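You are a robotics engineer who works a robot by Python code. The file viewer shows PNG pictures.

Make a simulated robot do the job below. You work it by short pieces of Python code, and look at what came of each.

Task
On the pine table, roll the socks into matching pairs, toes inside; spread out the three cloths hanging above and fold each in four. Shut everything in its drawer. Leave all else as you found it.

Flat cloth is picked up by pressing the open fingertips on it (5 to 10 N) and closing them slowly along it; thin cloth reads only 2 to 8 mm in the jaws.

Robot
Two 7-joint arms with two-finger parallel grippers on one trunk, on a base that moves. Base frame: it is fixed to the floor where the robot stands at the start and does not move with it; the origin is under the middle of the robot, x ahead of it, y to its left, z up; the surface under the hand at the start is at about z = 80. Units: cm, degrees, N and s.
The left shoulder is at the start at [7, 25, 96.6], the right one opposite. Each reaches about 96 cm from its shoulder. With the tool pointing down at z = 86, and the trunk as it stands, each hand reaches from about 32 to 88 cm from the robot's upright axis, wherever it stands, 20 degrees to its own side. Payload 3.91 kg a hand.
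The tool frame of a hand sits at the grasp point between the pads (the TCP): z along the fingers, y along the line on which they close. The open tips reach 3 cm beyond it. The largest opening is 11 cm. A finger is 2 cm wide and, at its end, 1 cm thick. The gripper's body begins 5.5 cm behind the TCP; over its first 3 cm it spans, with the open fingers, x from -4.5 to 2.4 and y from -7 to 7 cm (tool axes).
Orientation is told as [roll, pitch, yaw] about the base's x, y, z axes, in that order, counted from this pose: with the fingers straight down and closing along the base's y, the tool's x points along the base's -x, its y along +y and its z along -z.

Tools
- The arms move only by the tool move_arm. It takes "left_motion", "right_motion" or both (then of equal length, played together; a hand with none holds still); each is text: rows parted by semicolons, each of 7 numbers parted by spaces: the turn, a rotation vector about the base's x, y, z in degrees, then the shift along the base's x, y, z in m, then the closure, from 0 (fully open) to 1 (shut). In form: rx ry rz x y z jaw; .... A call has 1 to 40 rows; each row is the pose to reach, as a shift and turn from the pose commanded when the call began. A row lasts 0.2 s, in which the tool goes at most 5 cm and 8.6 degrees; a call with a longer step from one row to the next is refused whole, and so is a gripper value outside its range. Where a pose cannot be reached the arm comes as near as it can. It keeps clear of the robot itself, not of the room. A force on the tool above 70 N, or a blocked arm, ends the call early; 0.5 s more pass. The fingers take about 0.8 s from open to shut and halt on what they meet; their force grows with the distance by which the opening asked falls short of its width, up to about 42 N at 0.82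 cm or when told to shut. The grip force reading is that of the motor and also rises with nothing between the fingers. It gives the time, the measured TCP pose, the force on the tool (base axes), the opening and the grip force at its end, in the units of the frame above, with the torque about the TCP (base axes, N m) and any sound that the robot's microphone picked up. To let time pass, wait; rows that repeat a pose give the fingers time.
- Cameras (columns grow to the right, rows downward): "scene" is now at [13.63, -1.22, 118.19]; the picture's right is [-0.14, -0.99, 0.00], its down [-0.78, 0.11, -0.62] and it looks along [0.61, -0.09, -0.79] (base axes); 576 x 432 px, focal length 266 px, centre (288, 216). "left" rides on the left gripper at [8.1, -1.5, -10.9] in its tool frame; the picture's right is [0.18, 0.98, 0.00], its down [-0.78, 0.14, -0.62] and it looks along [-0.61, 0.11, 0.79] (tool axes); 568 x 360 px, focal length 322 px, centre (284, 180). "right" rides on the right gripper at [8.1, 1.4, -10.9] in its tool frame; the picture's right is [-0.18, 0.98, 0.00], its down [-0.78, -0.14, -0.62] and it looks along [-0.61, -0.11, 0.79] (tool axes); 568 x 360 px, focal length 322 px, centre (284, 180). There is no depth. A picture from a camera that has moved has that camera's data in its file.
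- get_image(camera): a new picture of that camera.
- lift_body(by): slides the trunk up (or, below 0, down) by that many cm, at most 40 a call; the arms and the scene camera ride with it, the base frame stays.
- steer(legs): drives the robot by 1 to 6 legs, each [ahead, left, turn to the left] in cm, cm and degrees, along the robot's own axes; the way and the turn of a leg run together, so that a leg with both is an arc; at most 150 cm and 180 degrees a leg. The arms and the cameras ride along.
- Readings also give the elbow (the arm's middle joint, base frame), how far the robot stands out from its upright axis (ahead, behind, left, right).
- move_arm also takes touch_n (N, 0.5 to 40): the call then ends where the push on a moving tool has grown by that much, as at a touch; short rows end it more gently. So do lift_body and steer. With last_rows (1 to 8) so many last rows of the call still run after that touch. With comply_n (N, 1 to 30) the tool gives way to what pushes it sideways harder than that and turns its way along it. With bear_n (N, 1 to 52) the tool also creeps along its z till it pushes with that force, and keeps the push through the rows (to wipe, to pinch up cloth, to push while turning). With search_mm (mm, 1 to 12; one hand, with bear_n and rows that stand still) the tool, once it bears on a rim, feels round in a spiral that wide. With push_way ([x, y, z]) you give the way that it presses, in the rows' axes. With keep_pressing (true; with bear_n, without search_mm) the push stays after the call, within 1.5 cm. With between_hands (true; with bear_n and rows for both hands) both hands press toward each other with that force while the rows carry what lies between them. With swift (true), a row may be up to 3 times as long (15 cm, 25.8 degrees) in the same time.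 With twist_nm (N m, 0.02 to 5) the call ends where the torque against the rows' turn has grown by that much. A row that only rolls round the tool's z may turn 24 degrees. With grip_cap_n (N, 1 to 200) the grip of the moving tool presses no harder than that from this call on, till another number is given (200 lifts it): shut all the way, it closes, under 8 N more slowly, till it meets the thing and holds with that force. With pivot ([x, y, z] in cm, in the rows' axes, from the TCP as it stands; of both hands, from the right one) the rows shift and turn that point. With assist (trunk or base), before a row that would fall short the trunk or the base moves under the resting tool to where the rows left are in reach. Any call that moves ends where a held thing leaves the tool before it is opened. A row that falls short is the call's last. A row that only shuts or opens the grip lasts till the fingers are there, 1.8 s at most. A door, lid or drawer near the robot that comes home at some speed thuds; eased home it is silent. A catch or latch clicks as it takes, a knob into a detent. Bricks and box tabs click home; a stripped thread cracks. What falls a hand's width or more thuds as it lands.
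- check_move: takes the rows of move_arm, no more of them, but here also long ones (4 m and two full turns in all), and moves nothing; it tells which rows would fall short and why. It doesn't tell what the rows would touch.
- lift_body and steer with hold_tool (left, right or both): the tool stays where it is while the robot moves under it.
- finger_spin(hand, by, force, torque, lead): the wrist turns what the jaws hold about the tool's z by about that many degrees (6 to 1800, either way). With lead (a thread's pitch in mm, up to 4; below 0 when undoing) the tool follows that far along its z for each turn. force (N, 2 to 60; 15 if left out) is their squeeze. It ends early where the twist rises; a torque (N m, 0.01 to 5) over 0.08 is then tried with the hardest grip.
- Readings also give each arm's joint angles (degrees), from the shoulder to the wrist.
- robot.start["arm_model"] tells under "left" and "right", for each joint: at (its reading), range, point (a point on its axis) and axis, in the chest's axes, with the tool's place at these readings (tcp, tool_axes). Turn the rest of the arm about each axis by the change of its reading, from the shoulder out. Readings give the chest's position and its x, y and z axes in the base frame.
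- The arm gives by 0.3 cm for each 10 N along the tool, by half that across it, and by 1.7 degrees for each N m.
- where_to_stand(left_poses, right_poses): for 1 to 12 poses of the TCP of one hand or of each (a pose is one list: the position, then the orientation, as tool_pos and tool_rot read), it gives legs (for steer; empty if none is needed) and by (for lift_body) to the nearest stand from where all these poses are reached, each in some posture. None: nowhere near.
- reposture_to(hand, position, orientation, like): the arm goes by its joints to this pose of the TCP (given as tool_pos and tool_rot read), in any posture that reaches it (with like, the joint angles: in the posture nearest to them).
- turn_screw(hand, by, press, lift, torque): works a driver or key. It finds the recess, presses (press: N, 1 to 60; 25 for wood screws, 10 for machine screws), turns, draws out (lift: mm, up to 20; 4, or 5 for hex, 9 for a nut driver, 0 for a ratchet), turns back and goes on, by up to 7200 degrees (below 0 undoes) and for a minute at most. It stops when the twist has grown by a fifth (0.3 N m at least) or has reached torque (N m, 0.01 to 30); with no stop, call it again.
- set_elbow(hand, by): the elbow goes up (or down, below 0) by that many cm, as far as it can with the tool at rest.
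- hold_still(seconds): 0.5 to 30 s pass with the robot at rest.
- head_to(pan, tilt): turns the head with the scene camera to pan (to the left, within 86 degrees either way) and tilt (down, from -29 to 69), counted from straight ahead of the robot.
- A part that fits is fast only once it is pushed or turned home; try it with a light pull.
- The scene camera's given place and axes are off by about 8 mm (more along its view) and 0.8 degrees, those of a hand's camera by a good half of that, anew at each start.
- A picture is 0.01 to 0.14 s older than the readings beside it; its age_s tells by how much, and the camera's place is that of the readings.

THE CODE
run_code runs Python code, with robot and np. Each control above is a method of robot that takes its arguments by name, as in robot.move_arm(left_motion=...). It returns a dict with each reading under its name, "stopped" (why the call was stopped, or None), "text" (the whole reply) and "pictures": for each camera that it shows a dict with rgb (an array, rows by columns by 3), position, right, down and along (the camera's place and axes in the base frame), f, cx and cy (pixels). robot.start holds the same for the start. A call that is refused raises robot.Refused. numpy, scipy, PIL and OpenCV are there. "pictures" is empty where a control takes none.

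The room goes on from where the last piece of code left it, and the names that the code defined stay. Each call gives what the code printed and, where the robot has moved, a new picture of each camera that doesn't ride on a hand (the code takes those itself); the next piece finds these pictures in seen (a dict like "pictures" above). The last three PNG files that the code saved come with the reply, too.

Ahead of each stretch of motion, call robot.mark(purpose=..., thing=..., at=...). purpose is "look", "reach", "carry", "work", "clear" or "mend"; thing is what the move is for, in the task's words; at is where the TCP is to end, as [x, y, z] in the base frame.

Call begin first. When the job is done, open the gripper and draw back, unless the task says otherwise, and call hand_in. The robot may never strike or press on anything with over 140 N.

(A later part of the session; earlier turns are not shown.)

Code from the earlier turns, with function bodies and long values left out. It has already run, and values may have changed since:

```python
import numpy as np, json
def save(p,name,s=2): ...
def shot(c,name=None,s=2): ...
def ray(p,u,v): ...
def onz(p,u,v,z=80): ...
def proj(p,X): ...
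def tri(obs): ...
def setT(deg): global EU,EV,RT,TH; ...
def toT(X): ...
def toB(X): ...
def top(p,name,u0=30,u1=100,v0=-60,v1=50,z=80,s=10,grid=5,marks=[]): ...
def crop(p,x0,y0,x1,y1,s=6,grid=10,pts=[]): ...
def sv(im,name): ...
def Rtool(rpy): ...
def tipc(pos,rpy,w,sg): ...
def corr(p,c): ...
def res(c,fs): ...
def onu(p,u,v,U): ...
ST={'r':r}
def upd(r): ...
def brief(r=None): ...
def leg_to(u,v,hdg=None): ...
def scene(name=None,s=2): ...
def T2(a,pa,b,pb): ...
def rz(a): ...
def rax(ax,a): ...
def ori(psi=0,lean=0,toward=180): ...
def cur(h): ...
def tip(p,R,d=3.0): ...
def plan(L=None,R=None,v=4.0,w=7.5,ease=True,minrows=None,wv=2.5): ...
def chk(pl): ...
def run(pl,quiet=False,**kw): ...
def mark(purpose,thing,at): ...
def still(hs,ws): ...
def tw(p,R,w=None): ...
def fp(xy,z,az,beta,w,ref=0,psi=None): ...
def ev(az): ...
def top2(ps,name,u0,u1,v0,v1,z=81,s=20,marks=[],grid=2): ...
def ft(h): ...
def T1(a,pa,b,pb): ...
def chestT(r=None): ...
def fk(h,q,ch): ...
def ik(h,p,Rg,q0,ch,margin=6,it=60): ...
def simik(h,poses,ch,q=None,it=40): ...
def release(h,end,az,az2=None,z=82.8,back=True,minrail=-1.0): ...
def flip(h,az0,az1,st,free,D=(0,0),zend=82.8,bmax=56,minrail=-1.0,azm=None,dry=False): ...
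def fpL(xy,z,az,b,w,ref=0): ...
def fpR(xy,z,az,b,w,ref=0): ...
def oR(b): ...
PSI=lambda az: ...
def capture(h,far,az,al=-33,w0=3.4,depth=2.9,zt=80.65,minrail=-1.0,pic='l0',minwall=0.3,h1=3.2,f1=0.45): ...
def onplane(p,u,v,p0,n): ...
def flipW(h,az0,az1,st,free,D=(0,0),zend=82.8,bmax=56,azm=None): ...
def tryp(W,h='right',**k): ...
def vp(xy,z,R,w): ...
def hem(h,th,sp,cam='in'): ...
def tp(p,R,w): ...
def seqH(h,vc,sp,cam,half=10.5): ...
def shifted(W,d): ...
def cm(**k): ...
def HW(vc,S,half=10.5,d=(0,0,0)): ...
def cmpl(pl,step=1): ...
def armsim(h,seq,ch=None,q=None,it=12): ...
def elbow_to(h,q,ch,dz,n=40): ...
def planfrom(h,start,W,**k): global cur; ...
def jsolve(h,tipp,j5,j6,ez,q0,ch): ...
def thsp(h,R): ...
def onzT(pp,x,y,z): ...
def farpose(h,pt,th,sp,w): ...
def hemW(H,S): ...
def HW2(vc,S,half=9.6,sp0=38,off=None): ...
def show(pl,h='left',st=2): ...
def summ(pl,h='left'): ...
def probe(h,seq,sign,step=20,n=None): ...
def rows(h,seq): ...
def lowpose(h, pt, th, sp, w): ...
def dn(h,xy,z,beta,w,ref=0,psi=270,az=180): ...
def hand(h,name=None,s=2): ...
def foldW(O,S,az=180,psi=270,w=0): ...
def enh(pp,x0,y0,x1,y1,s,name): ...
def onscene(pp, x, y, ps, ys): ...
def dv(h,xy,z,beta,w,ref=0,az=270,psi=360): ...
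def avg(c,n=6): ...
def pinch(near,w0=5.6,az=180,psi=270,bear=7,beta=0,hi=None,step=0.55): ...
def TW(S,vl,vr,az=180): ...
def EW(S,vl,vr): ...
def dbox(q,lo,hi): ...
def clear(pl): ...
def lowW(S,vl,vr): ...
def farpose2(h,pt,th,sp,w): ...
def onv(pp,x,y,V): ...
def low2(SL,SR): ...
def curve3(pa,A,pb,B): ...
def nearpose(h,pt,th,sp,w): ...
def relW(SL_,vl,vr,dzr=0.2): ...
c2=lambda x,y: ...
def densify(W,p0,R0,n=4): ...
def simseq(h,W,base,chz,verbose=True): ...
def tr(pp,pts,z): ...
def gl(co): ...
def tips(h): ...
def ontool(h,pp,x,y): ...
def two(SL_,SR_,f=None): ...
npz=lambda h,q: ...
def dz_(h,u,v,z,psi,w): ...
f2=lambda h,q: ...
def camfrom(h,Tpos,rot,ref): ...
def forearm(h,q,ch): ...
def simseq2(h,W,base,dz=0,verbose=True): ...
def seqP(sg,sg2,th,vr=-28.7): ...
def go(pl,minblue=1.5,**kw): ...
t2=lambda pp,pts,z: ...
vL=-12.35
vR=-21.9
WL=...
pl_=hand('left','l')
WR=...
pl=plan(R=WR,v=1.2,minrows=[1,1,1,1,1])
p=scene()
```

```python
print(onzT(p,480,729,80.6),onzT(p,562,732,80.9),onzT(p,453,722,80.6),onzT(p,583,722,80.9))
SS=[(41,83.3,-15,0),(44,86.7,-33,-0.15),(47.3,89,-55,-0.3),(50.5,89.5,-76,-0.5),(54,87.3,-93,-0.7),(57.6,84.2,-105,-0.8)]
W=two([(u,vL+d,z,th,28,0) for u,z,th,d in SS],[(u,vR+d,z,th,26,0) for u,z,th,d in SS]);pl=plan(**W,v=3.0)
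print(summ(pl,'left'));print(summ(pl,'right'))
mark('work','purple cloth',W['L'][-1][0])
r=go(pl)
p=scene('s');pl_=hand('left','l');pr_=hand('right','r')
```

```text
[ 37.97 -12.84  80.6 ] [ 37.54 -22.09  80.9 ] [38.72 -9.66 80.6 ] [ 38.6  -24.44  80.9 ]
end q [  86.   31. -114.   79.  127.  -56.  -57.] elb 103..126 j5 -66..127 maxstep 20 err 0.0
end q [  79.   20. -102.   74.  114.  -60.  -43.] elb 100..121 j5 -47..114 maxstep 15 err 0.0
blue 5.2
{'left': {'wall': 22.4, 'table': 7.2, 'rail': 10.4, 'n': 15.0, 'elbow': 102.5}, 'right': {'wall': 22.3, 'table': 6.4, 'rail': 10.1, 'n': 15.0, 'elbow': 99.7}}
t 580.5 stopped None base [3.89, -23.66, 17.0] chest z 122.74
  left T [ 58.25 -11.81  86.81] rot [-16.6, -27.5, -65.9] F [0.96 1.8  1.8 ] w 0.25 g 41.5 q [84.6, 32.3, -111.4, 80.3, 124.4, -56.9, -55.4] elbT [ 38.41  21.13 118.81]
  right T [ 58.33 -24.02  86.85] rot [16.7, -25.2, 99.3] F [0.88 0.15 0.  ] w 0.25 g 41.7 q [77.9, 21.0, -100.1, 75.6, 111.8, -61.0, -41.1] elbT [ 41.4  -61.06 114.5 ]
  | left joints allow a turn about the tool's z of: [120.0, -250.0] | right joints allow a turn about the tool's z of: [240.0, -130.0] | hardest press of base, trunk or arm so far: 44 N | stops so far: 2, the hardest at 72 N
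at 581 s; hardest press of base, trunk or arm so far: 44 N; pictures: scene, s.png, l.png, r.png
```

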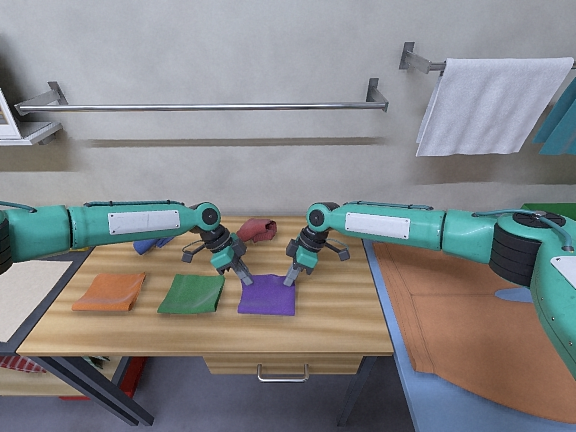

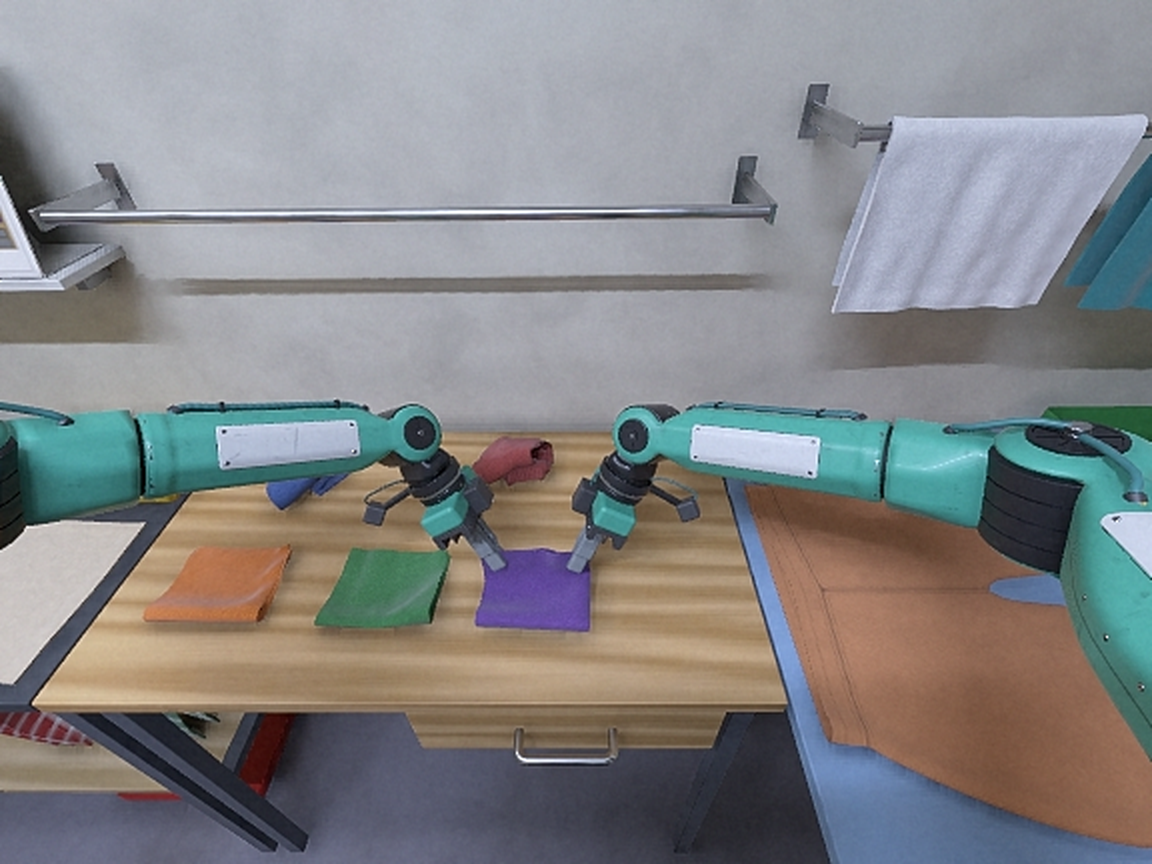

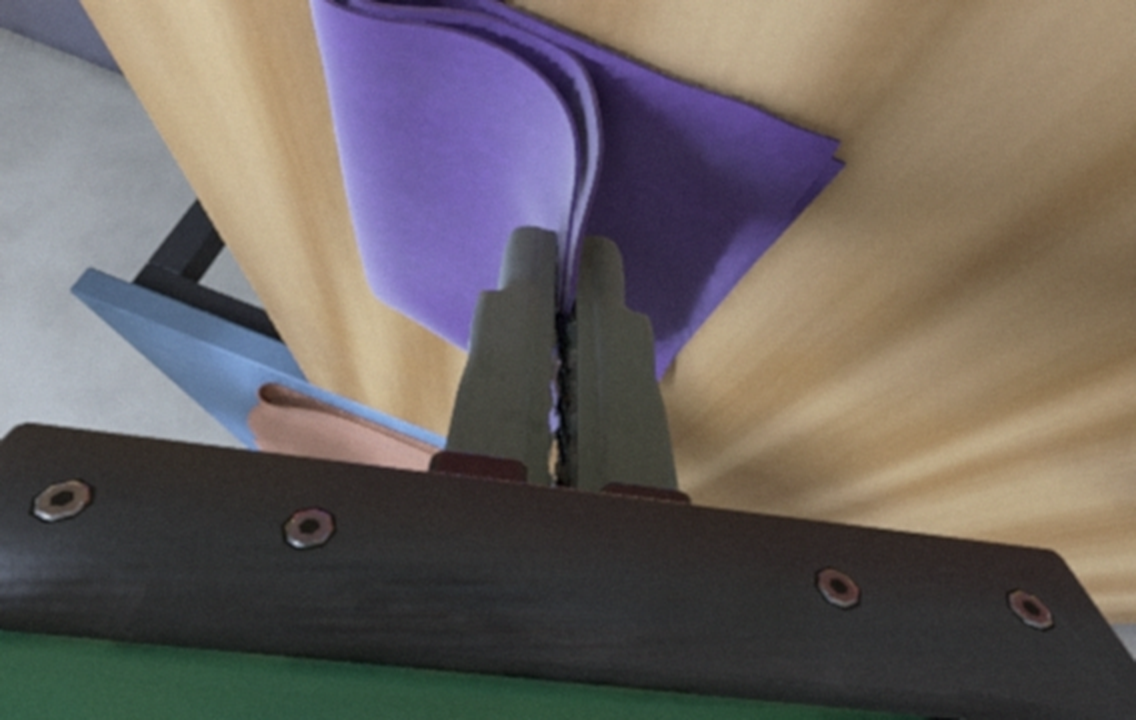

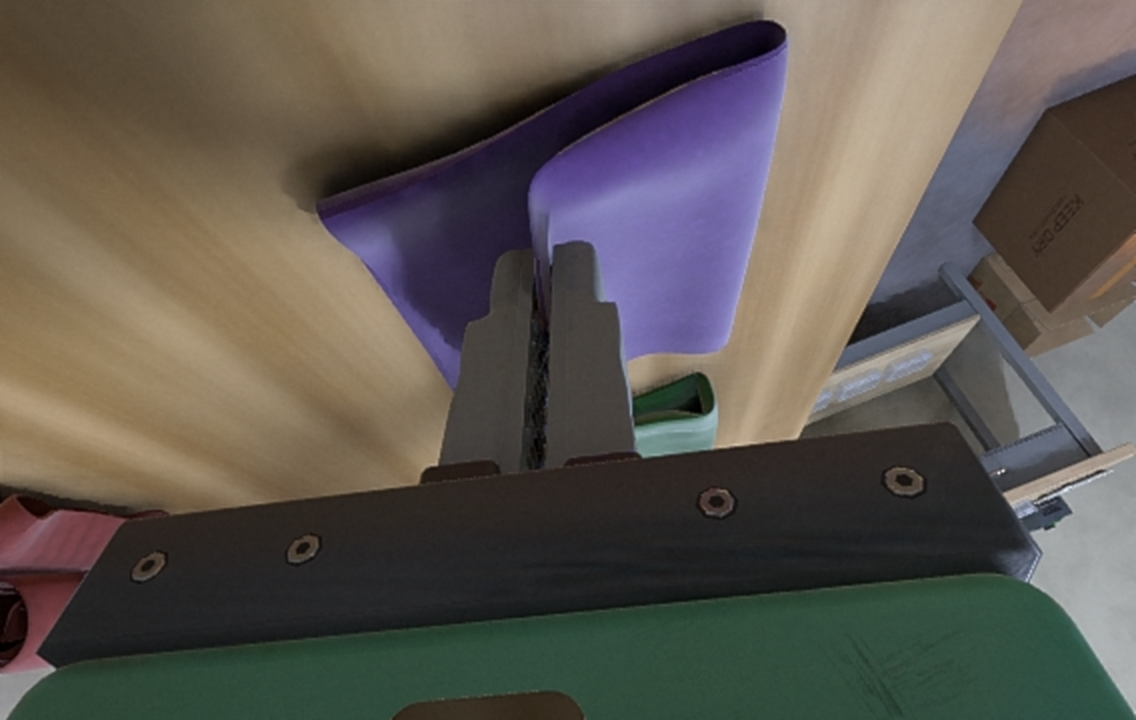

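```python
cl=onzT(pl_,842,150,80.5);cr=onzT(pr_,317,212,80.9);print(cl,cr)
dv_=float(np.clip((cl[1]+cr[1])/2-(-10.3-25.0)/2,-0.6,0.6));print(dv_)
uL,uR=cl[0]-2.0,cr[0]-2.3;vL2,vR2=vL-0.8+dv_,vR-0.8+dv_
W=two([(uL-0.8,vL2,82.9,-108,28,0),(uL,vL2,81.85,-110,28,0)],[(uR-0.8,vR2,83.0,-108,26,0),(uR,vR2,82.05,-110,26,0)])
r=go(plan(**W,v=2,w=4))
pl_=hand('left','l');pr_=hand('right','r')
```

```text
[ 62.72 -10.11  80.5 ] [ 62.46 -24.51  80.9 ]
0.3399999999999963
blue 19.1
{'left': {'wall': 17.6, 'table': 5.4, 'rail': 8.3, 'n': 4.0, 'elbow': 115.8}, 'right': {'wall': 18.1, 'table': 5.8, 'rail': 8.2, 'n': 4.0, 'elbow': 112.2}}
t 581.8 stopped None base [3.89, -23.65, 17.0] chest z 122.68
  left T [ 61.67 -11.36  84.28] rot [-22.4, -25.8, -62.9] F [1.03 1.36 2.4 ] w 0.25 g 42.1 q [81.0, 26.2, -110.4, 65.7, 129.8, -65.0, -61.2] elbT [ 39.99  17.45 116.31]
  right T [ 61.05 -23.67  84.56] rot [22.0, -24.3, 97.2] F [1.   0.54 0.1 ] w 0.25 g 42.3 q [74.8, 15.6, -98.0, 62.3, 116.0, -67.7, -47.8] elbT [ 41.84 -57.46 112.2 ]
  | left joints allow a turn about the tool's z of: [110.0, -250.0] | right joints allow a turn about the tool's z of: [240.0, -120.0] | hardest press of base, trunk or arm so far: 44 N | stops so far: 2, the hardest at 72 N
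at 582 s; hardest press of base, trunk or arm so far: 44 N; pictures: scene, l.png, r.png
```

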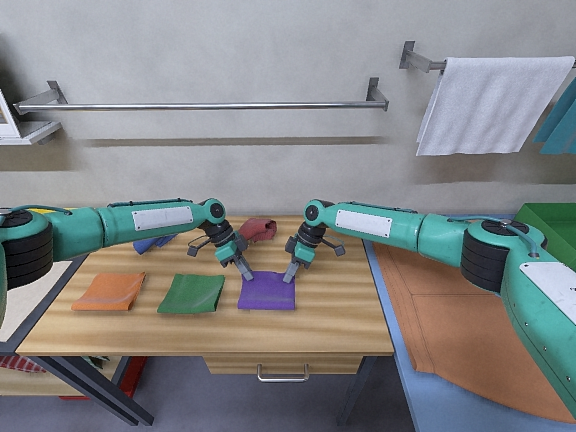

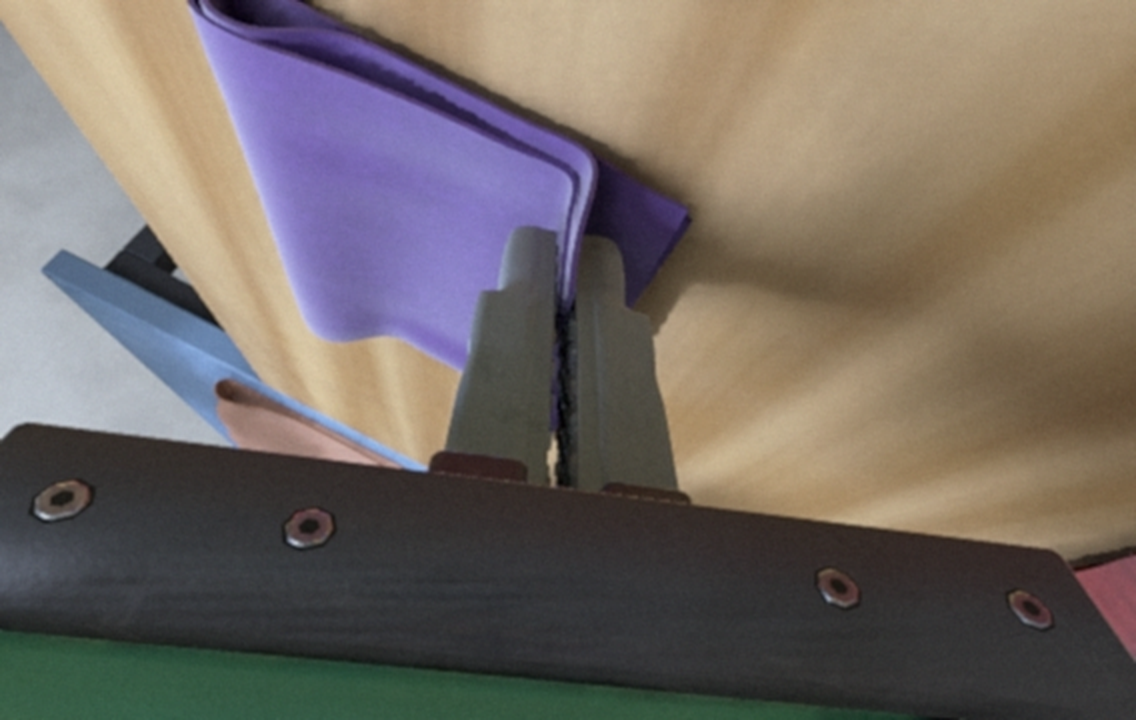

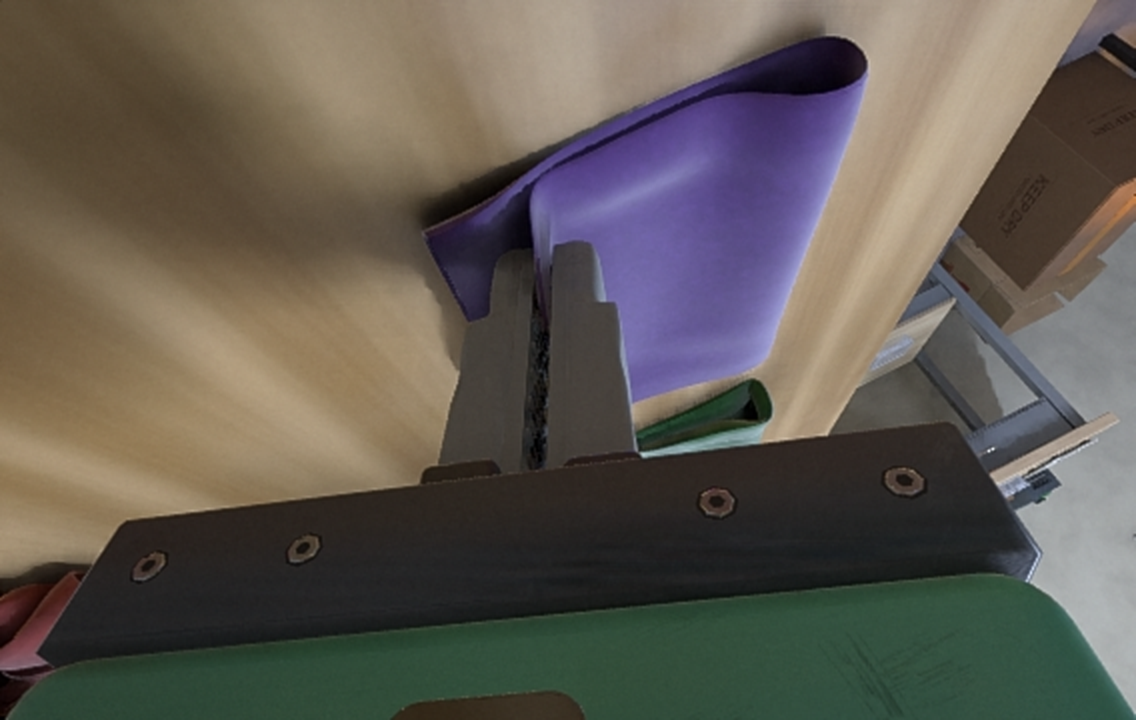

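```python
W=two([(uL+0.15,vL2,82.4,-106,28,1.7),(uL+1.5,vL2,82.55,-103,28,2.0),(uL+2.4,vL2,82.9,-100,28,2.1),(uL+2.7,vL2+0.3,86.5,-95,27,2.4),(59,vL2+2.5,92,-78,24,2.8)],
      [(uR+0.15,vR2,82.6,-106,26,1.7),(uR+1.6,vR2,82.75,-103,26,2.0),(uR+2.7,vR2,83.1,-100,26,2.1),(uR+3.0,vR2-0.3,86.7,-95,25,2.4),(59,vR2-2.5,92,-80,22,2.8)],npz)
pl=plan(**W,v=2.5,w=6,minrows=[2,1,1,1,1.5])
mark('clear','purple cloth',W['L'][-1][0])
r=go(pl)
p=scene('s');pl_=hand('left','l');pr_=hand('right','r')
```

```text
blue 19.1
{'left': {'wall': 17.4, 'table': 5.7, 'rail': 5.8, 'n': 10.0, 'elbow': 116.2}, 'right': {'wall': 17.6, 'table': 6.1, 'rail': 5.8, 'n': 10.0, 'elbow': 112.2}}
t 584.5 stopped None base [3.89, -23.66, 17.0] chest z 122.73
  left T [59.8  -9.1  94.98] rot [13.1, -23.7, -78.5] F [1.38 1.47 0.5 ] w 2.75 g 0.1 q [99.8, 40.0, -119.6, 99.5, 99.9, -39.4, -39.8] elbT [ 35.29  25.77 127.18]
  right T [ 59.91 -26.02  94.92] rot [-10.7, -21.7, 110.6] F [ 0.51 -0.05  0.4 ] w 2.75 g 0.0 q [90.9, 27.2, -106.4, 94.2, 89.2, -49.8, -24.5] elbT [ 40.82 -65.15 122.82]
  | left joints allow a turn about the tool's z of: [130.0, -230.0] | right joints allow a turn about the tool's z of: [190.0, -140.0] | hardest press of base, trunk or arm so far: 44 N | stops so far: 2, the hardest at 72 N
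at 584 s; hardest press of base, trunk or arm so far: 44 N; pictures: scene, s.png, l.png, r.png
```

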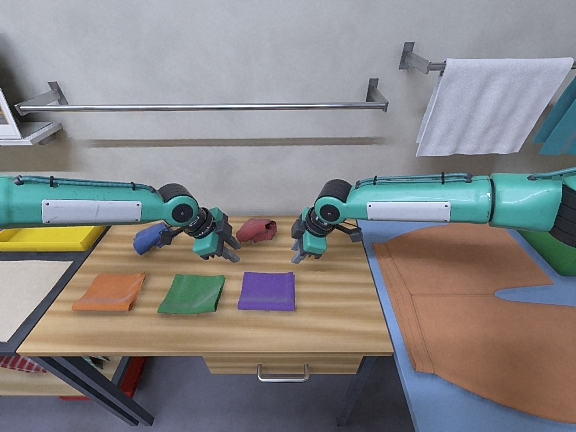

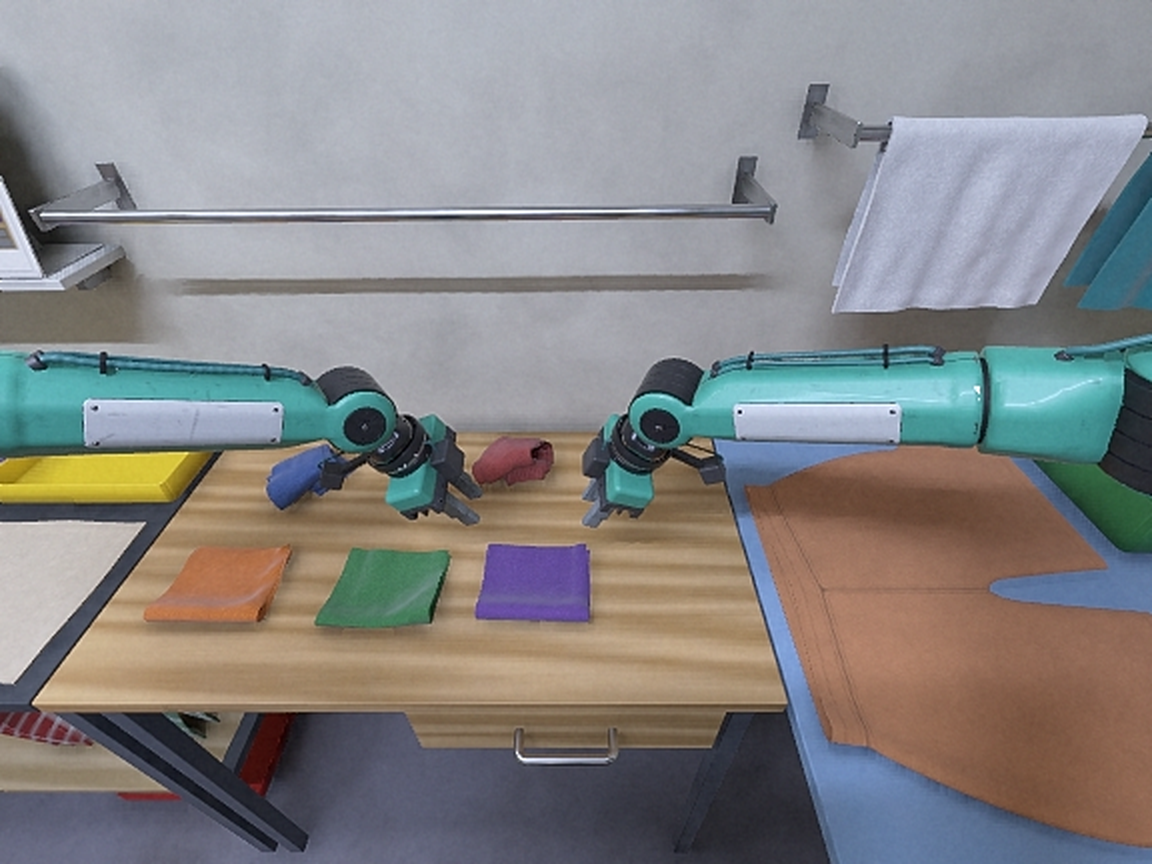

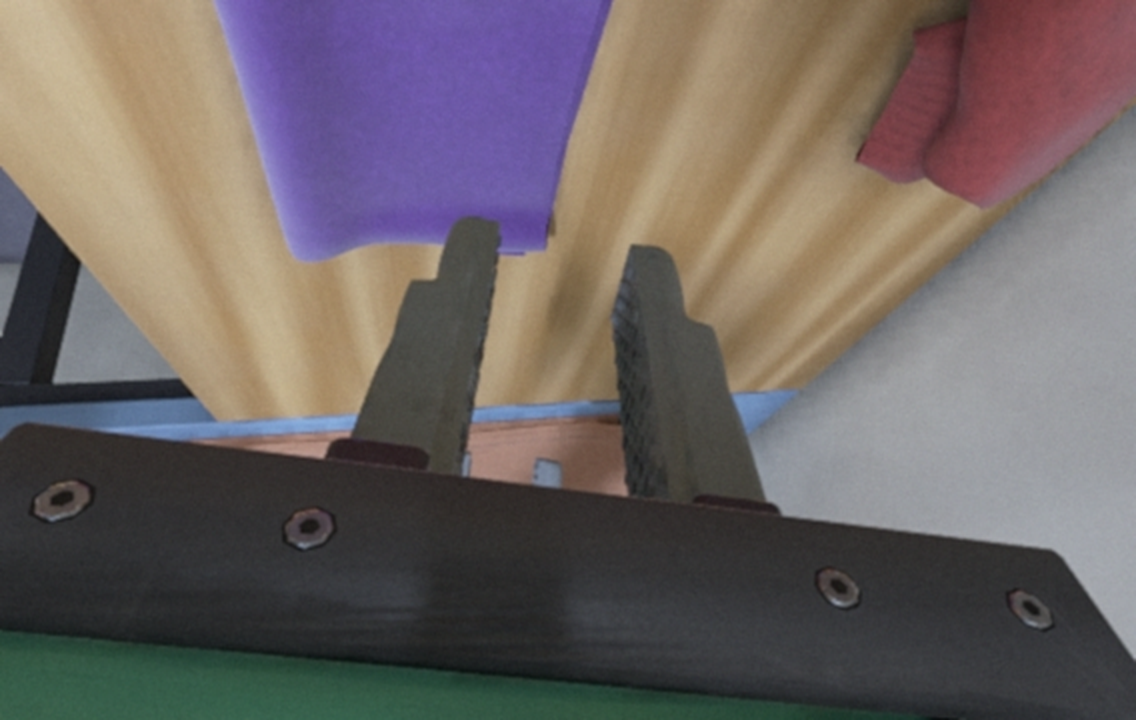

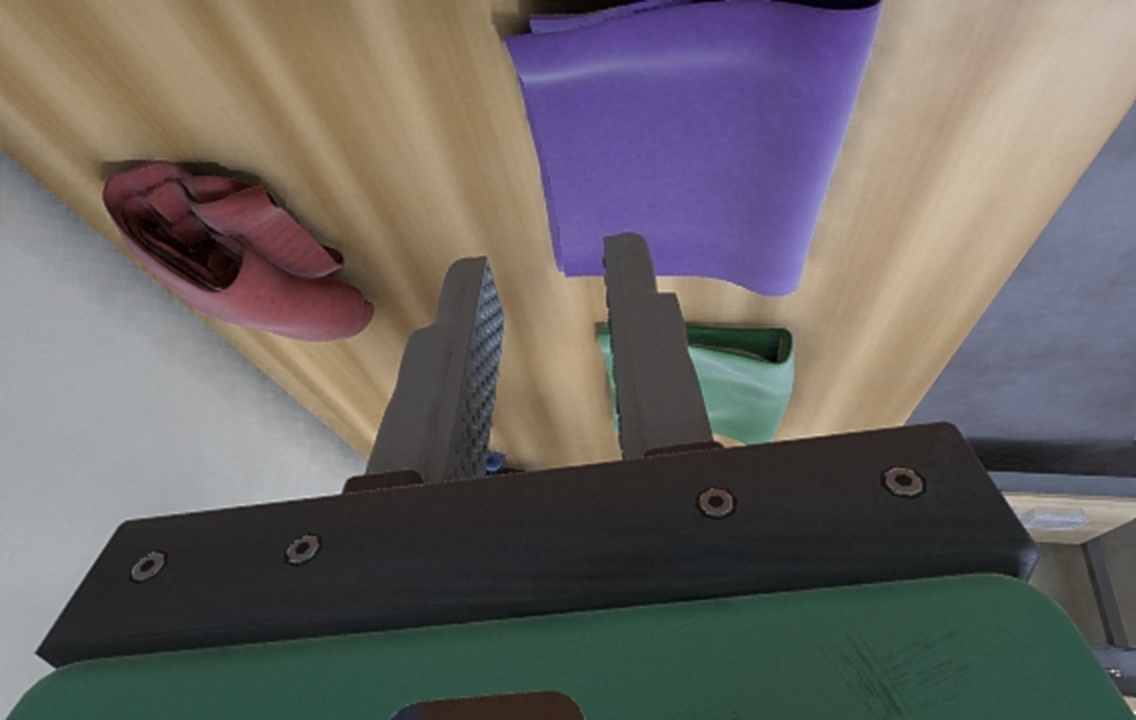

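```python
bx=toT(np.r_[ST['r']['robot x, y, heading'][:2],0]);print(bx)
def prb(h,pose_list):
    return robot.check_move(**{h+'_motion':rows(h,pose_list)})['text']
for du in (25,20,16,12,8,4):
    Wp=[tp((bx[0]+35,bx[1]-15,85),hem('right',-70,30,'out'),0),tp((bx[0]+du+6,bx[1]-10,70),hem('right',-75,45,'out'),0),tp((bx[0]+du,bx[1],70),hem('right',-90,55,'out'),0)]
    print(du,prb('right',Wp)[:330])
```

```text
[ -3.07 -23.78   0.  ]
25 every row is in reach
20 every row is in reach
16 every row is in reach
12 every row is in reach
8 every row is in reach
4 every row is in reach
at 584 s; hardest press of base, trunk or arm so far: 44 N; pictures: scene
```

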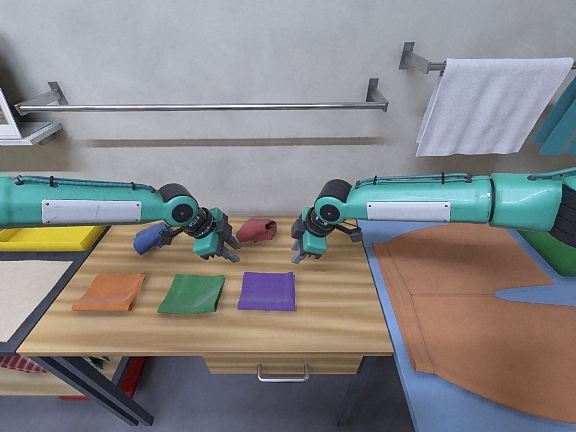

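```python
for du in (0,-4,-8,-12,-16):
    Wp=[tp((bx[0]+35,bx[1]-15,85),hem('right',-70,30,'out'),0),tp((bx[0]+15,bx[1]-5,70),hem('right',-75,45,'out'),0),tp((bx[0]+du+6,bx[1],70),hem('right',-90,45,'out'),0),tp((bx[0]+du,bx[1],70),hem('right',-90,45,'out'),0)]
    print(du,prb('right',Wp)[:400])
print(ST['r']['chest position'],ST['r']['robot x, y, heading'])
```

```text
0 every row is in reach
-4 right hand would fall short: row 4 (row 4: the arm would meet the robot's body; short by 4.2 cm and 0.0 degrees; no clear posture reaches the last pose from here; it does with the base 0.0 cm ahead and 10.0 to the left; with assist the robot looks for a place from which the rows are in reach)
-8 right hand would fall short: row 3, 4 (row 3: the arm would meet the robot's body; short by 2.8 cm and 2.0 degrees; no clear posture reaches the last pose from here; it does with the base 0.0 cm ahead and 10.0 to the left; with assist the robot looks for a place from which the rows are in reach)
-12 right hand would fall short: row 3, 4 (row 3: the arm would meet the robot's body; short by 7.1 cm and 5.0 degrees; no clear posture reaches the last pose from here; it does with the base 0.0 cm ahead and 10.0 to the left; with assist the robot looks for a place from which the rows are in reach)
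-16 right hand would fall short: row 3, 4 (row 3: the arm would meet the robot's body; short by 11.4 cm and 7.0 degrees; no clear posture reaches the last pose from here; it does with the base 10.0 cm ahead and 0.0 to the left; with assist the robot looks for a place from which the rows are in reach)
[4.56, -23.48, 122.73] [3.89, -23.66, 17.0]
at 584 s; hardest press of base, trunk or arm so far: 44 N; pictures: scene
```

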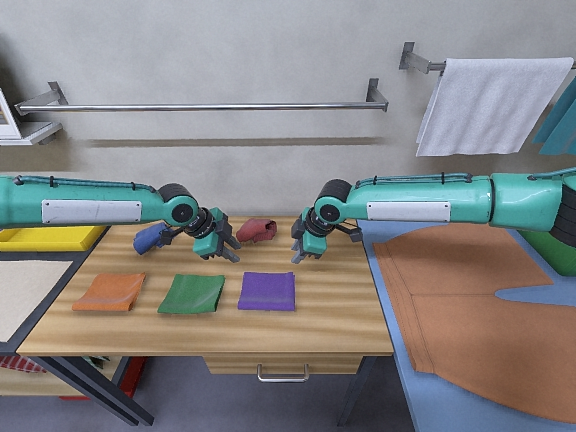

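```python
q4=camfrom('left',(37.55,36.83,79.49),[85.7,-2.1,-104.9],pl_)
print('box bottom edge',onv(q4,405,205,-3.6),onv(q4,445,70,-3.6))
q5=camfrom('left',(37.44,32.23,80.8),[85.7,-2.5,-104.1],pl_)
print(onv(q5,302,392,-3.6),onv(q5,435,25,-3.6),'front panel',onv(q5,277,412,-2.6),onv(q5,290,401,-2.6),onv(q5,440,428,-2.6))
for sg in(10,25,40):
  for base in((-3,-3),(-6,-6)):
    Wd=[tp(q[:3],hem('right',q[3],sg,'out'),4) for q in[(45,-12,90,-65),(33,-21,80,-45),(35,-22.1,73.5,-40),(39.2,-22.1,70,-40),(29,-22.1,70,-40),(19,-22.1,70,-40),(9,-22.1,70,-40)]]
    print(sg,base);simseq2('right',Wd,base)
```

```text
box bottom edge [64.08 -3.6  65.86] [80.59 -3.6  65.62]
[44.02 -3.6  65.37] [82.28 -3.6  65.77] front panel [41.95 -2.6  64.47] [42.93 -2.6  65.07] [43.3  -2.6  76.02]
10 (-3, -3)
   [ 45. -12.  90.] [  94.   36. -119.  130.   46.  -63.   17.] el [ 38. -50. 124.] err 0.0 j6 -49 blue 33.2
   [ 33. -21.  80.] [  68.   47. -138.  139.  -19.  -81.   32.] el [ 30. -56. 111.] err 0.0 j6 -67 blue 17.4
   [ 35.  -22.1  73.5] [  60.   46. -136.  127.  -29.  -77.   36.] el [ 29. -56. 107.] err 0.0 j6 -77 blue 11.8
   [ 39.2 -22.1  70. ] [  59.   44. -132.  118.  -27.  -70.   37.] el [ 29. -55. 106.] err 0.0 j6 -70 blue 10.1
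   [ 29.  -22.1  70. ] [  48.   46. -134.  124.  -37.  -81.   36.] el [ 25. -55. 102.] err 0.0 j6 -73 blue 8.5
   [ 19.  -22.1  70. ] [  35.   45. -136.  125.  -48.  -91.   35.] el [ 20. -55.  98.] err 0.0 j6 -84 blue 8.2
   [  9.  -22.1  70. ] [  21.   43. -137.  122.  -59.  -99.   33.] el [ 14. -54.  94.] err 0.0 j6 -93 blue 8.4
10 (-6, -6)
   [ 45. -12.  90.] [  94.   31. -118.  124.   49.  -61.   16.] el [ 37. -50. 125.] err 0.0 j6 -49 blue 33.4
   [ 33. -21.  80.] [  71.   40. -136.  136.  -11.  -82.   34.] el [ 31. -55. 111.] err 0.0 j6 -66 blue 17.7
   [ 35.  -22.1  73.5] [  63.   40. -135.  124.  -22.  -78.   37.] el [ 29. -55. 107.] err 0.0 j6 -78 blue 12.0
   [ 39.2 -22.1  70. ] [  62.   39. -132.  115.  -21.  -70.   38.] el [ 29. -55. 106.] err 0.0 j6 -70 blue 10.2
   [ 29.  -22.1  70. ] [  52.   40. -134.  122.  -31.  -82.   37.] el [ 26. -55. 102.] err 0.0 j6 -73 blue 8.5
   [ 19.  -22.1  70. ] [  40.   39. -136.  125.  -41.  -93.   35.] el [ 21. -55.  97.] err 0.0 j6 -85 blue 7.7
   [  9.  -22.1  70. ] [  26.   38. -137.  123.  -52. -101.   33.] el [ 14. -54.  93.] err 0.0 j6 -95 blue 7.3
25 (-3, -3)
   [ 45. -12.  90.] [  87.   47. -114.  130.   41.  -47.    7.] el [ 33. -56. 120.] err 0.0 j6 -44 blue 28.8
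   [ 33. -21.  80.] [  53.   65. -119.  137.  -29.  -51.   23.] el [ 19. -63. 111.] err 0.0 j6 -49 blue 14.3
   [ 35.  -22.1  73.5] [  46.   61. -118.  124.  -44.  -49.   33.] el [ 19. -62. 107.] err 0.0 j6 -49 blue 8.3
   [ 39.2 -22.1  70. ] [  47.   56. -116.  115.  -43.  -44.   37.] el [ 21. -60. 106.] err 0.0 j6 -44 blue 6.2
   [ 29.  -22.1  70. ] [  38.   59. -119.  122.  -54.  -54.   37.] el [ 17. -61. 105.] err 0.0 j6 -47 blue 6.0
   [ 19.  -22.1  70. ] [  27.   59. -124.  123.  -65.  -64.   38.] el [ 14. -61. 102.] err 0.0 j6 -56 blue 7.9
   [  9.  -22.1  70. ] [  16.   56. -128.  121.  -75.  -74.   38.] el [ 10. -60. 100.] err 0.0 j6 -66 blue 12.1
25 (-6, -6)
   [ 45. -12.  90.] [  87.   42. -113.  125.   44.  -47.    7.] el [ 33. -56. 121.] err 0.0 j6 -44 blue 28.8
   [ 33. -21.  80.] [  56.   58. -118.  134.  -23.  -53.   22.] el [ 20. -64. 110.] err 0.0 j6 -49 blue 13.8
   [ 35.  -22.1  73.5] [  49.   55. -117.  122.  -37.  -50.   31.] el [ 19. -63. 106.] err 0.0 j6 -50 blue 7.8
   [ 39.2 -22.1  70. ] [  49.   51. -115.  113.  -37.  -45.   34.] el [ 21. -61. 105.] err 0.0 j6 -45 blue 5.7
   [ 29.  -22.1  70. ] [  40.   54. -118.  120.  -47.  -55.   34.] el [ 17. -62. 103.] err 0.0 j6 -47 blue 5.6
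   [ 19.  -22.1  70. ] [  30.   54. -122.  124.  -58.  -64.   34.] el [ 13. -62. 101.] err 0.0 j6 -57 blue 7.4
   [  9.  -22.1  70. ] [  19.   52. -127.  122.  -69.  -74.   34.] el [  9. -62.  98.] err 0.0 j6 -67 blue 11.8
40 (-3, -3)
   [ 45. -12.  90.] [  79.   55. -110.  127.   46.  -28.   -7.] el [ 28. -60. 118.] err 0.0 j6 -28 blue 24.8
   [ 33. -21.  80.] [ 24.  73. -85. 131. -36. -20.  23.] el [ 10. -66. 110.] err 0.0 j6 -20 blue 10.7
   [ 35.  -22.1  73.5] [ 10.  66. -73. 118. -62. -15.  40.] el [  8. -64. 105.] err 0.0 j6 -15 blue 4.4
   [ 39.2 -22.1  70. ] [ 11.  60. -69. 109. -67. -10.  45.] el [  9. -62. 102.] err 0.0 j6 -10 blue 1.8
   [ 29.  -22.1  70. ] [ -3.  64. -67. 116. -81. -18.  51.] el [  4. -63. 103.] err 0.0 j6 -11 blue 1.9
   [ 19.  -22.1  70. ] [-13.  66. -72. 119. -93. -28.  54.] el [  1. -64. 105.] err 0.0 j6 -20 blue 6.5
   [  9.  -22.1  70. ] [ -22.   66.  -78.  117. -103.  -39.   55.] el [ -2. -64. 106.] err 0.0 j6 -31 blue 13.9
40 (-6, -6)
   [ 45. -12.  90.] [  80.   49. -108.  122.   48.  -29.   -7.] el [ 28. -60. 117.] err 0.0 j6 -29 blue 24.6
   [ 33. -21.  80.] [ 31.  67. -89. 129. -24. -23.  14.] el [ 11. -67. 108.] err 0.0 j6 -23 blue 10.2
   [ 35.  -22.1  73.5] [ 17.  61. -76. 117. -46. -16.  26.] el [  8. -65. 103.] err 0.0 j6 -16 blue 3.8
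   [ 39.2 -22.1  70. ] [ 18.  56. -73. 107. -47. -11.  28.] el [  9. -63. 100.] err 0.0 j6 -11 blue 1.1
   [ 29.  -22.1  70. ] [ -1.  59. -65. 115. -62. -15.  32.] el [  2. -64. 101.] err 0.0 j6 -12 blue 1.3
   [ 19.  -22.1  70. ] [-16.  61. -63. 119. -82. -21.  42.] el [ -3. -65. 102.] err 0.0 j6 -16 blue 6.6
   [  9.  -22.1  70. ] [-25.  61. -68. 119. -97. -31.  48.] el [ -7. -65. 104.] err 0.0 j6 -24 blue 14.6
at 584 s; hardest press of base, trunk or arm so far: 44 N; pictures: none, as the robot has not moved
```

```python
mark('reach','drawer',(33.5,-23,75))
upd(robot.steer(legs=[leg_to(-3,-3)]));brief()
def rh(u,v,z,th,sg,w): return tp((u,v,z),hem('right',th,sg,'out'),w)
WR=[rh(46,-12,90,-65,18,3.2),rh(35,-20.5,82,-48,20,3.6),rh(35.2,-22.1,73.4,-40,20,3.6)]
pl=plan(R=WR);print(summ(pl,'right'))
r=go(pl)
p=scene('s');pr_=hand('right','r')
```

```text
t 586.7 stopped None base [-1.82, -3.75, 16.6] chest z 122.76
  left T [59.95 10.88 94.99] rot [13.0, -23.7, -78.9] F [1.26 1.08 1.1 ] w 2.75 g 0.1 q [99.7, 40.0, -119.5, 99.4, 100.1, -39.5, -40.0] elbT [ 35.68  45.89 127.2 ]
  right T [59.98 -6.01 94.93] rot [-10.6, -21.7, 110.3] F [0.72 0.31 0.3 ] w 2.75 g 0.0 q [90.9, 27.2, -106.4, 94.1, 89.3, -49.9, -24.6] elbT [ 40.55 -45.05 122.81]
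  | hardest press of base, trunk or arm so far: 44 N | stops so far: 2, the hardest at 72 N
end q [  53.   55. -126.  125.  -38.  -59.   33.] elb 107..124 j5 -38..85 maxstep 15 err 0.0
blue 9.3
{'right': {'wall': 26.7, 'table': 7.6, 'rail': 14.4, 'n': 12.0, 'elbow': 107.2}}
t 589.5 stopped None base [-1.81, -3.76, 16.6] chest z 122.75
  left T [59.96 10.83 94.99] rot [13.0, -23.6, -78.9] F [1.2  1.21 1.  ] w 2.75 g 0.0 q [99.6, 39.9, -119.4, 99.2, 100.3, -39.6, -40.2] elbT [ 35.77  45.84 127.09]
  right T [ 32.95 -23.12  75.2 ] rot [-51.8, -12.8, 122.1] F [0.72 0.31 0.3 ] w 3.65 g 0.0 q [48.4, 56.6, -120.8, 125.4, -38.3, -57.7, 30.3] elbT [ 20.84 -60.96 106.41]
  | right joints allow a turn about the tool's z of: [290.0, -210.0] | hardest press of base, trunk or arm so far: 44 N | stops so far: 2, the hardest at 72 N
at 590 s; hardest press of base, trunk or arm so far: 44 N; pictures: scene, s.png, r.png
```

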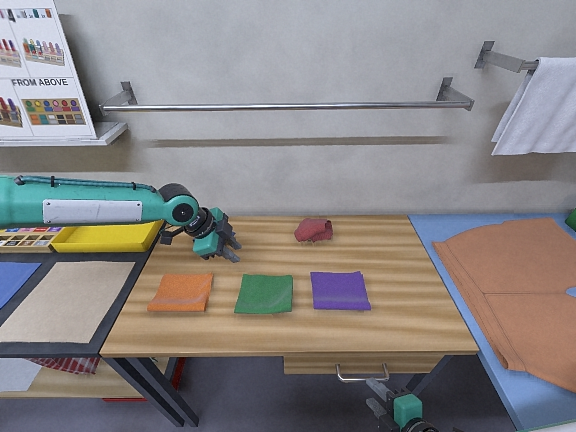

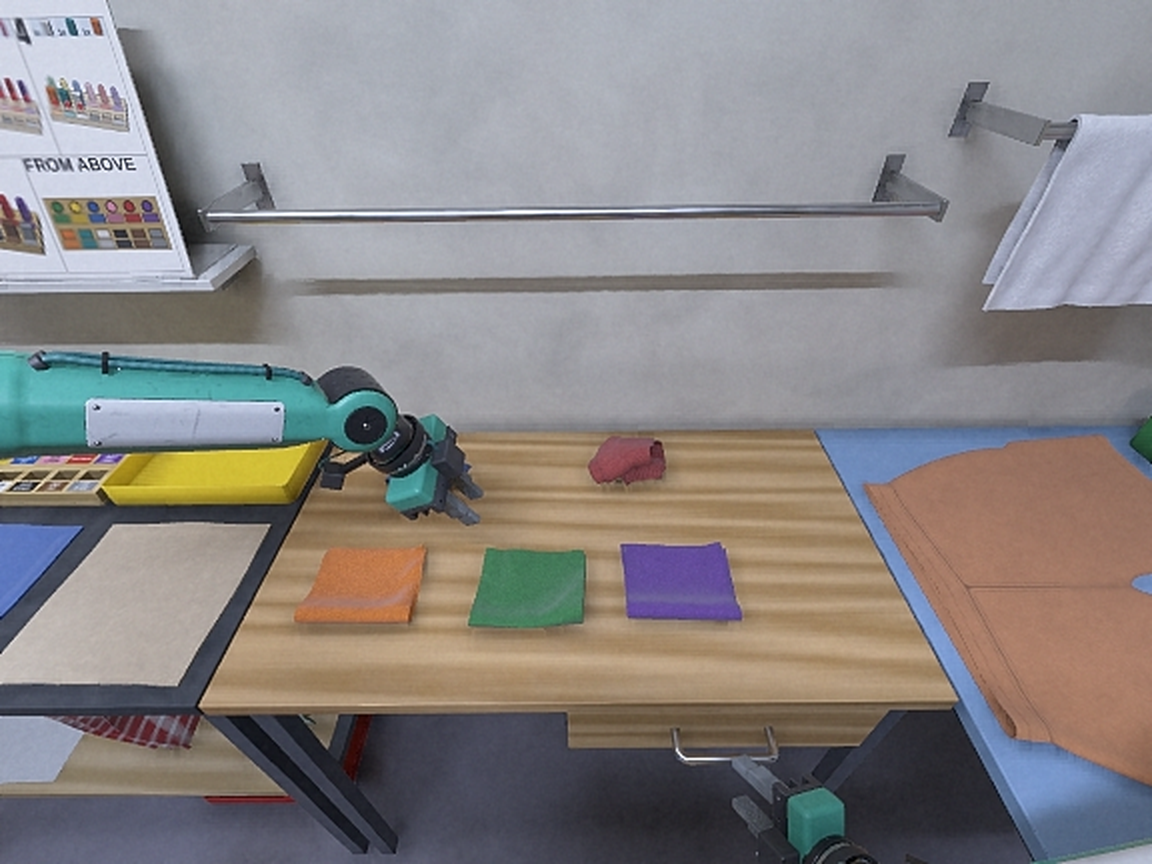

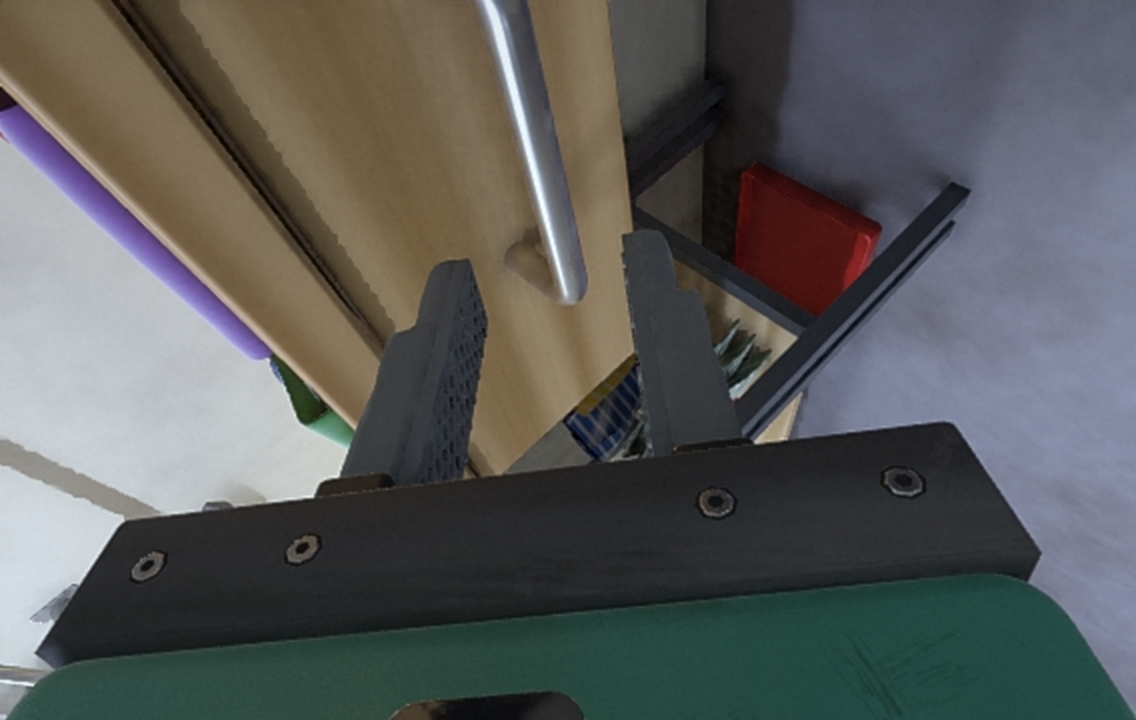

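```python
bz=[onu(pr_,x/2,y/2,38.0) for x,y in[(503,0),(537,150),(570,288)]];print(np.round(bz,2))
print(T2(pr_,(570,292),p,(680,757)))
zb=float(np.mean([b[2] for b in bz]))
d=np.array([np.cos(np.radians(40)),0,-np.sin(np.radians(40))])
G=np.array([38.0,-22.0,zb])+1.45*d;print(G)
WR=[rh(*(G-0.4*d),-40,20,3.4),rh(*G,-40,20,2.4),rh(*G,-40,20,0)]
pl=plan(R=WR,v=2.2,minrows=[1,1,1])
mark('reach','drawer',WR[-1][0])
r=go(pl,mintab=-1)
pr_=hand('right','r')
```

```text
[[ 38.   -27.16  70.91]
 [ 38.   -23.15  70.96]
 [ 38.   -17.18  70.95]]
(array([ 38.45, -16.44,  70.75]), [array([-0.8, -0.5]), array([-0.1,  0.3])])
[ 39.11 -22.    70.01]
blue 7.2
{'right': {'wall': 52.4, 'table': 2.9, 'rail': 48.7, 'n': 6.0, 'elbow': 105.4}}
t 591.6 stopped None base [-1.81, -3.76, 16.6] chest z 122.79
  left T [59.93 10.84 94.99] rot [13.0, -23.7, -78.9] F [1.28 1.49 0.9 ] w 2.75 g 0.1 q [99.5, 39.9, -119.5, 99.1, 100.2, -39.5, -40.2] elbT [ 35.77  45.84 127.09]
  right T [ 37.04 -23.11  71.99] rot [-51.9, -12.8, 122.7] F [1.2  0.16 6.2 ] w 1.18 g 42.0 q [49.6, 53.2, -119.4, 117.1, -37.3, -52.3, 33.6] elbT [ 22.76 -59.44 105.61]
  | right joints allow a turn about the tool's z of: [300.0, -220.0] | hardest press of base, trunk or arm so far: 44 N | stops so far: 2, the hardest at 72 N
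at 592 s; hardest press of base, trunk or arm so far: 44 N; pictures: scene, r.png
```

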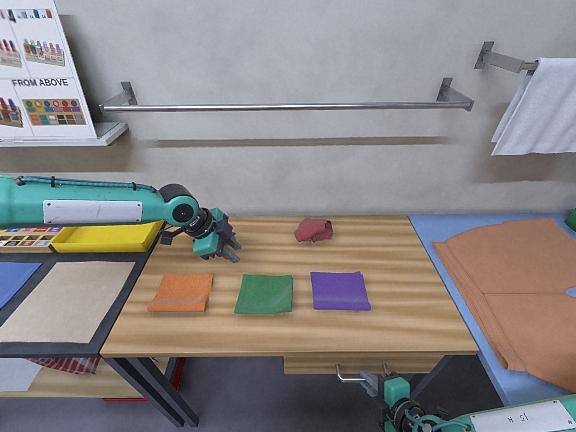

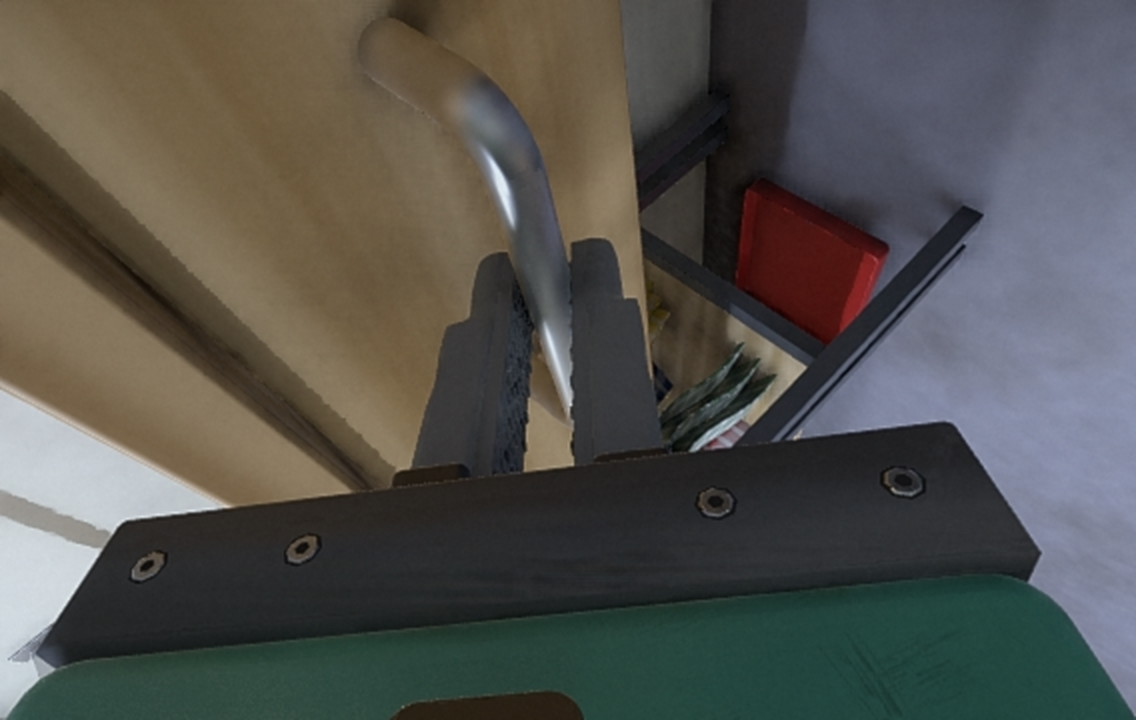

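```python
pa,Ra=cur('right');H0=pa.copy()
pl=plan(R=[(pa+[-20,0,0],Ra,0)],v=2.0)
mark('work','drawer',pa+[-30,0,0])
r=go(pl,comply_n=6)
p=scene('s');pr_=hand('right','r')
```

```text
blue 6.9
{'right': {'wall': 53.4, 'table': 3.9, 'rail': 49.4, 'n': 11.0, 'elbow': 101.0}}
t 594.2 stopped None base [-1.81, -3.76, 16.6] chest z 122.79
  left T [59.95 10.81 95.  ] rot [13.0, -23.6, -78.9] F [1.25 1.4  0.6 ] w 2.75 g 0.2 q [99.5, 39.9, -119.4, 99.1, 100.3, -39.5, -40.3] elbT [ 35.77  45.84 127.09]
  right T [ 17.   -23.13  71.83] rot [-52.1, -12.6, 122.7] F [ 2.17  0.29 -1.  ] w 1.18 g 42.2 q [26.3, 55.6, -123.2, 124.3, -60.1, -70.3, 32.9] elbT [ 13.7  -60.5  100.81]
  | right joints allow a turn about the tool's z of: [150.0, -210.0] | hardest press of base, trunk or arm so far: 44 N | stops so far: 2, the hardest at 72 N
at 594 s; hardest press of base, trunk or arm so far: 44 N; pictures: scene, s.png, r.png
```

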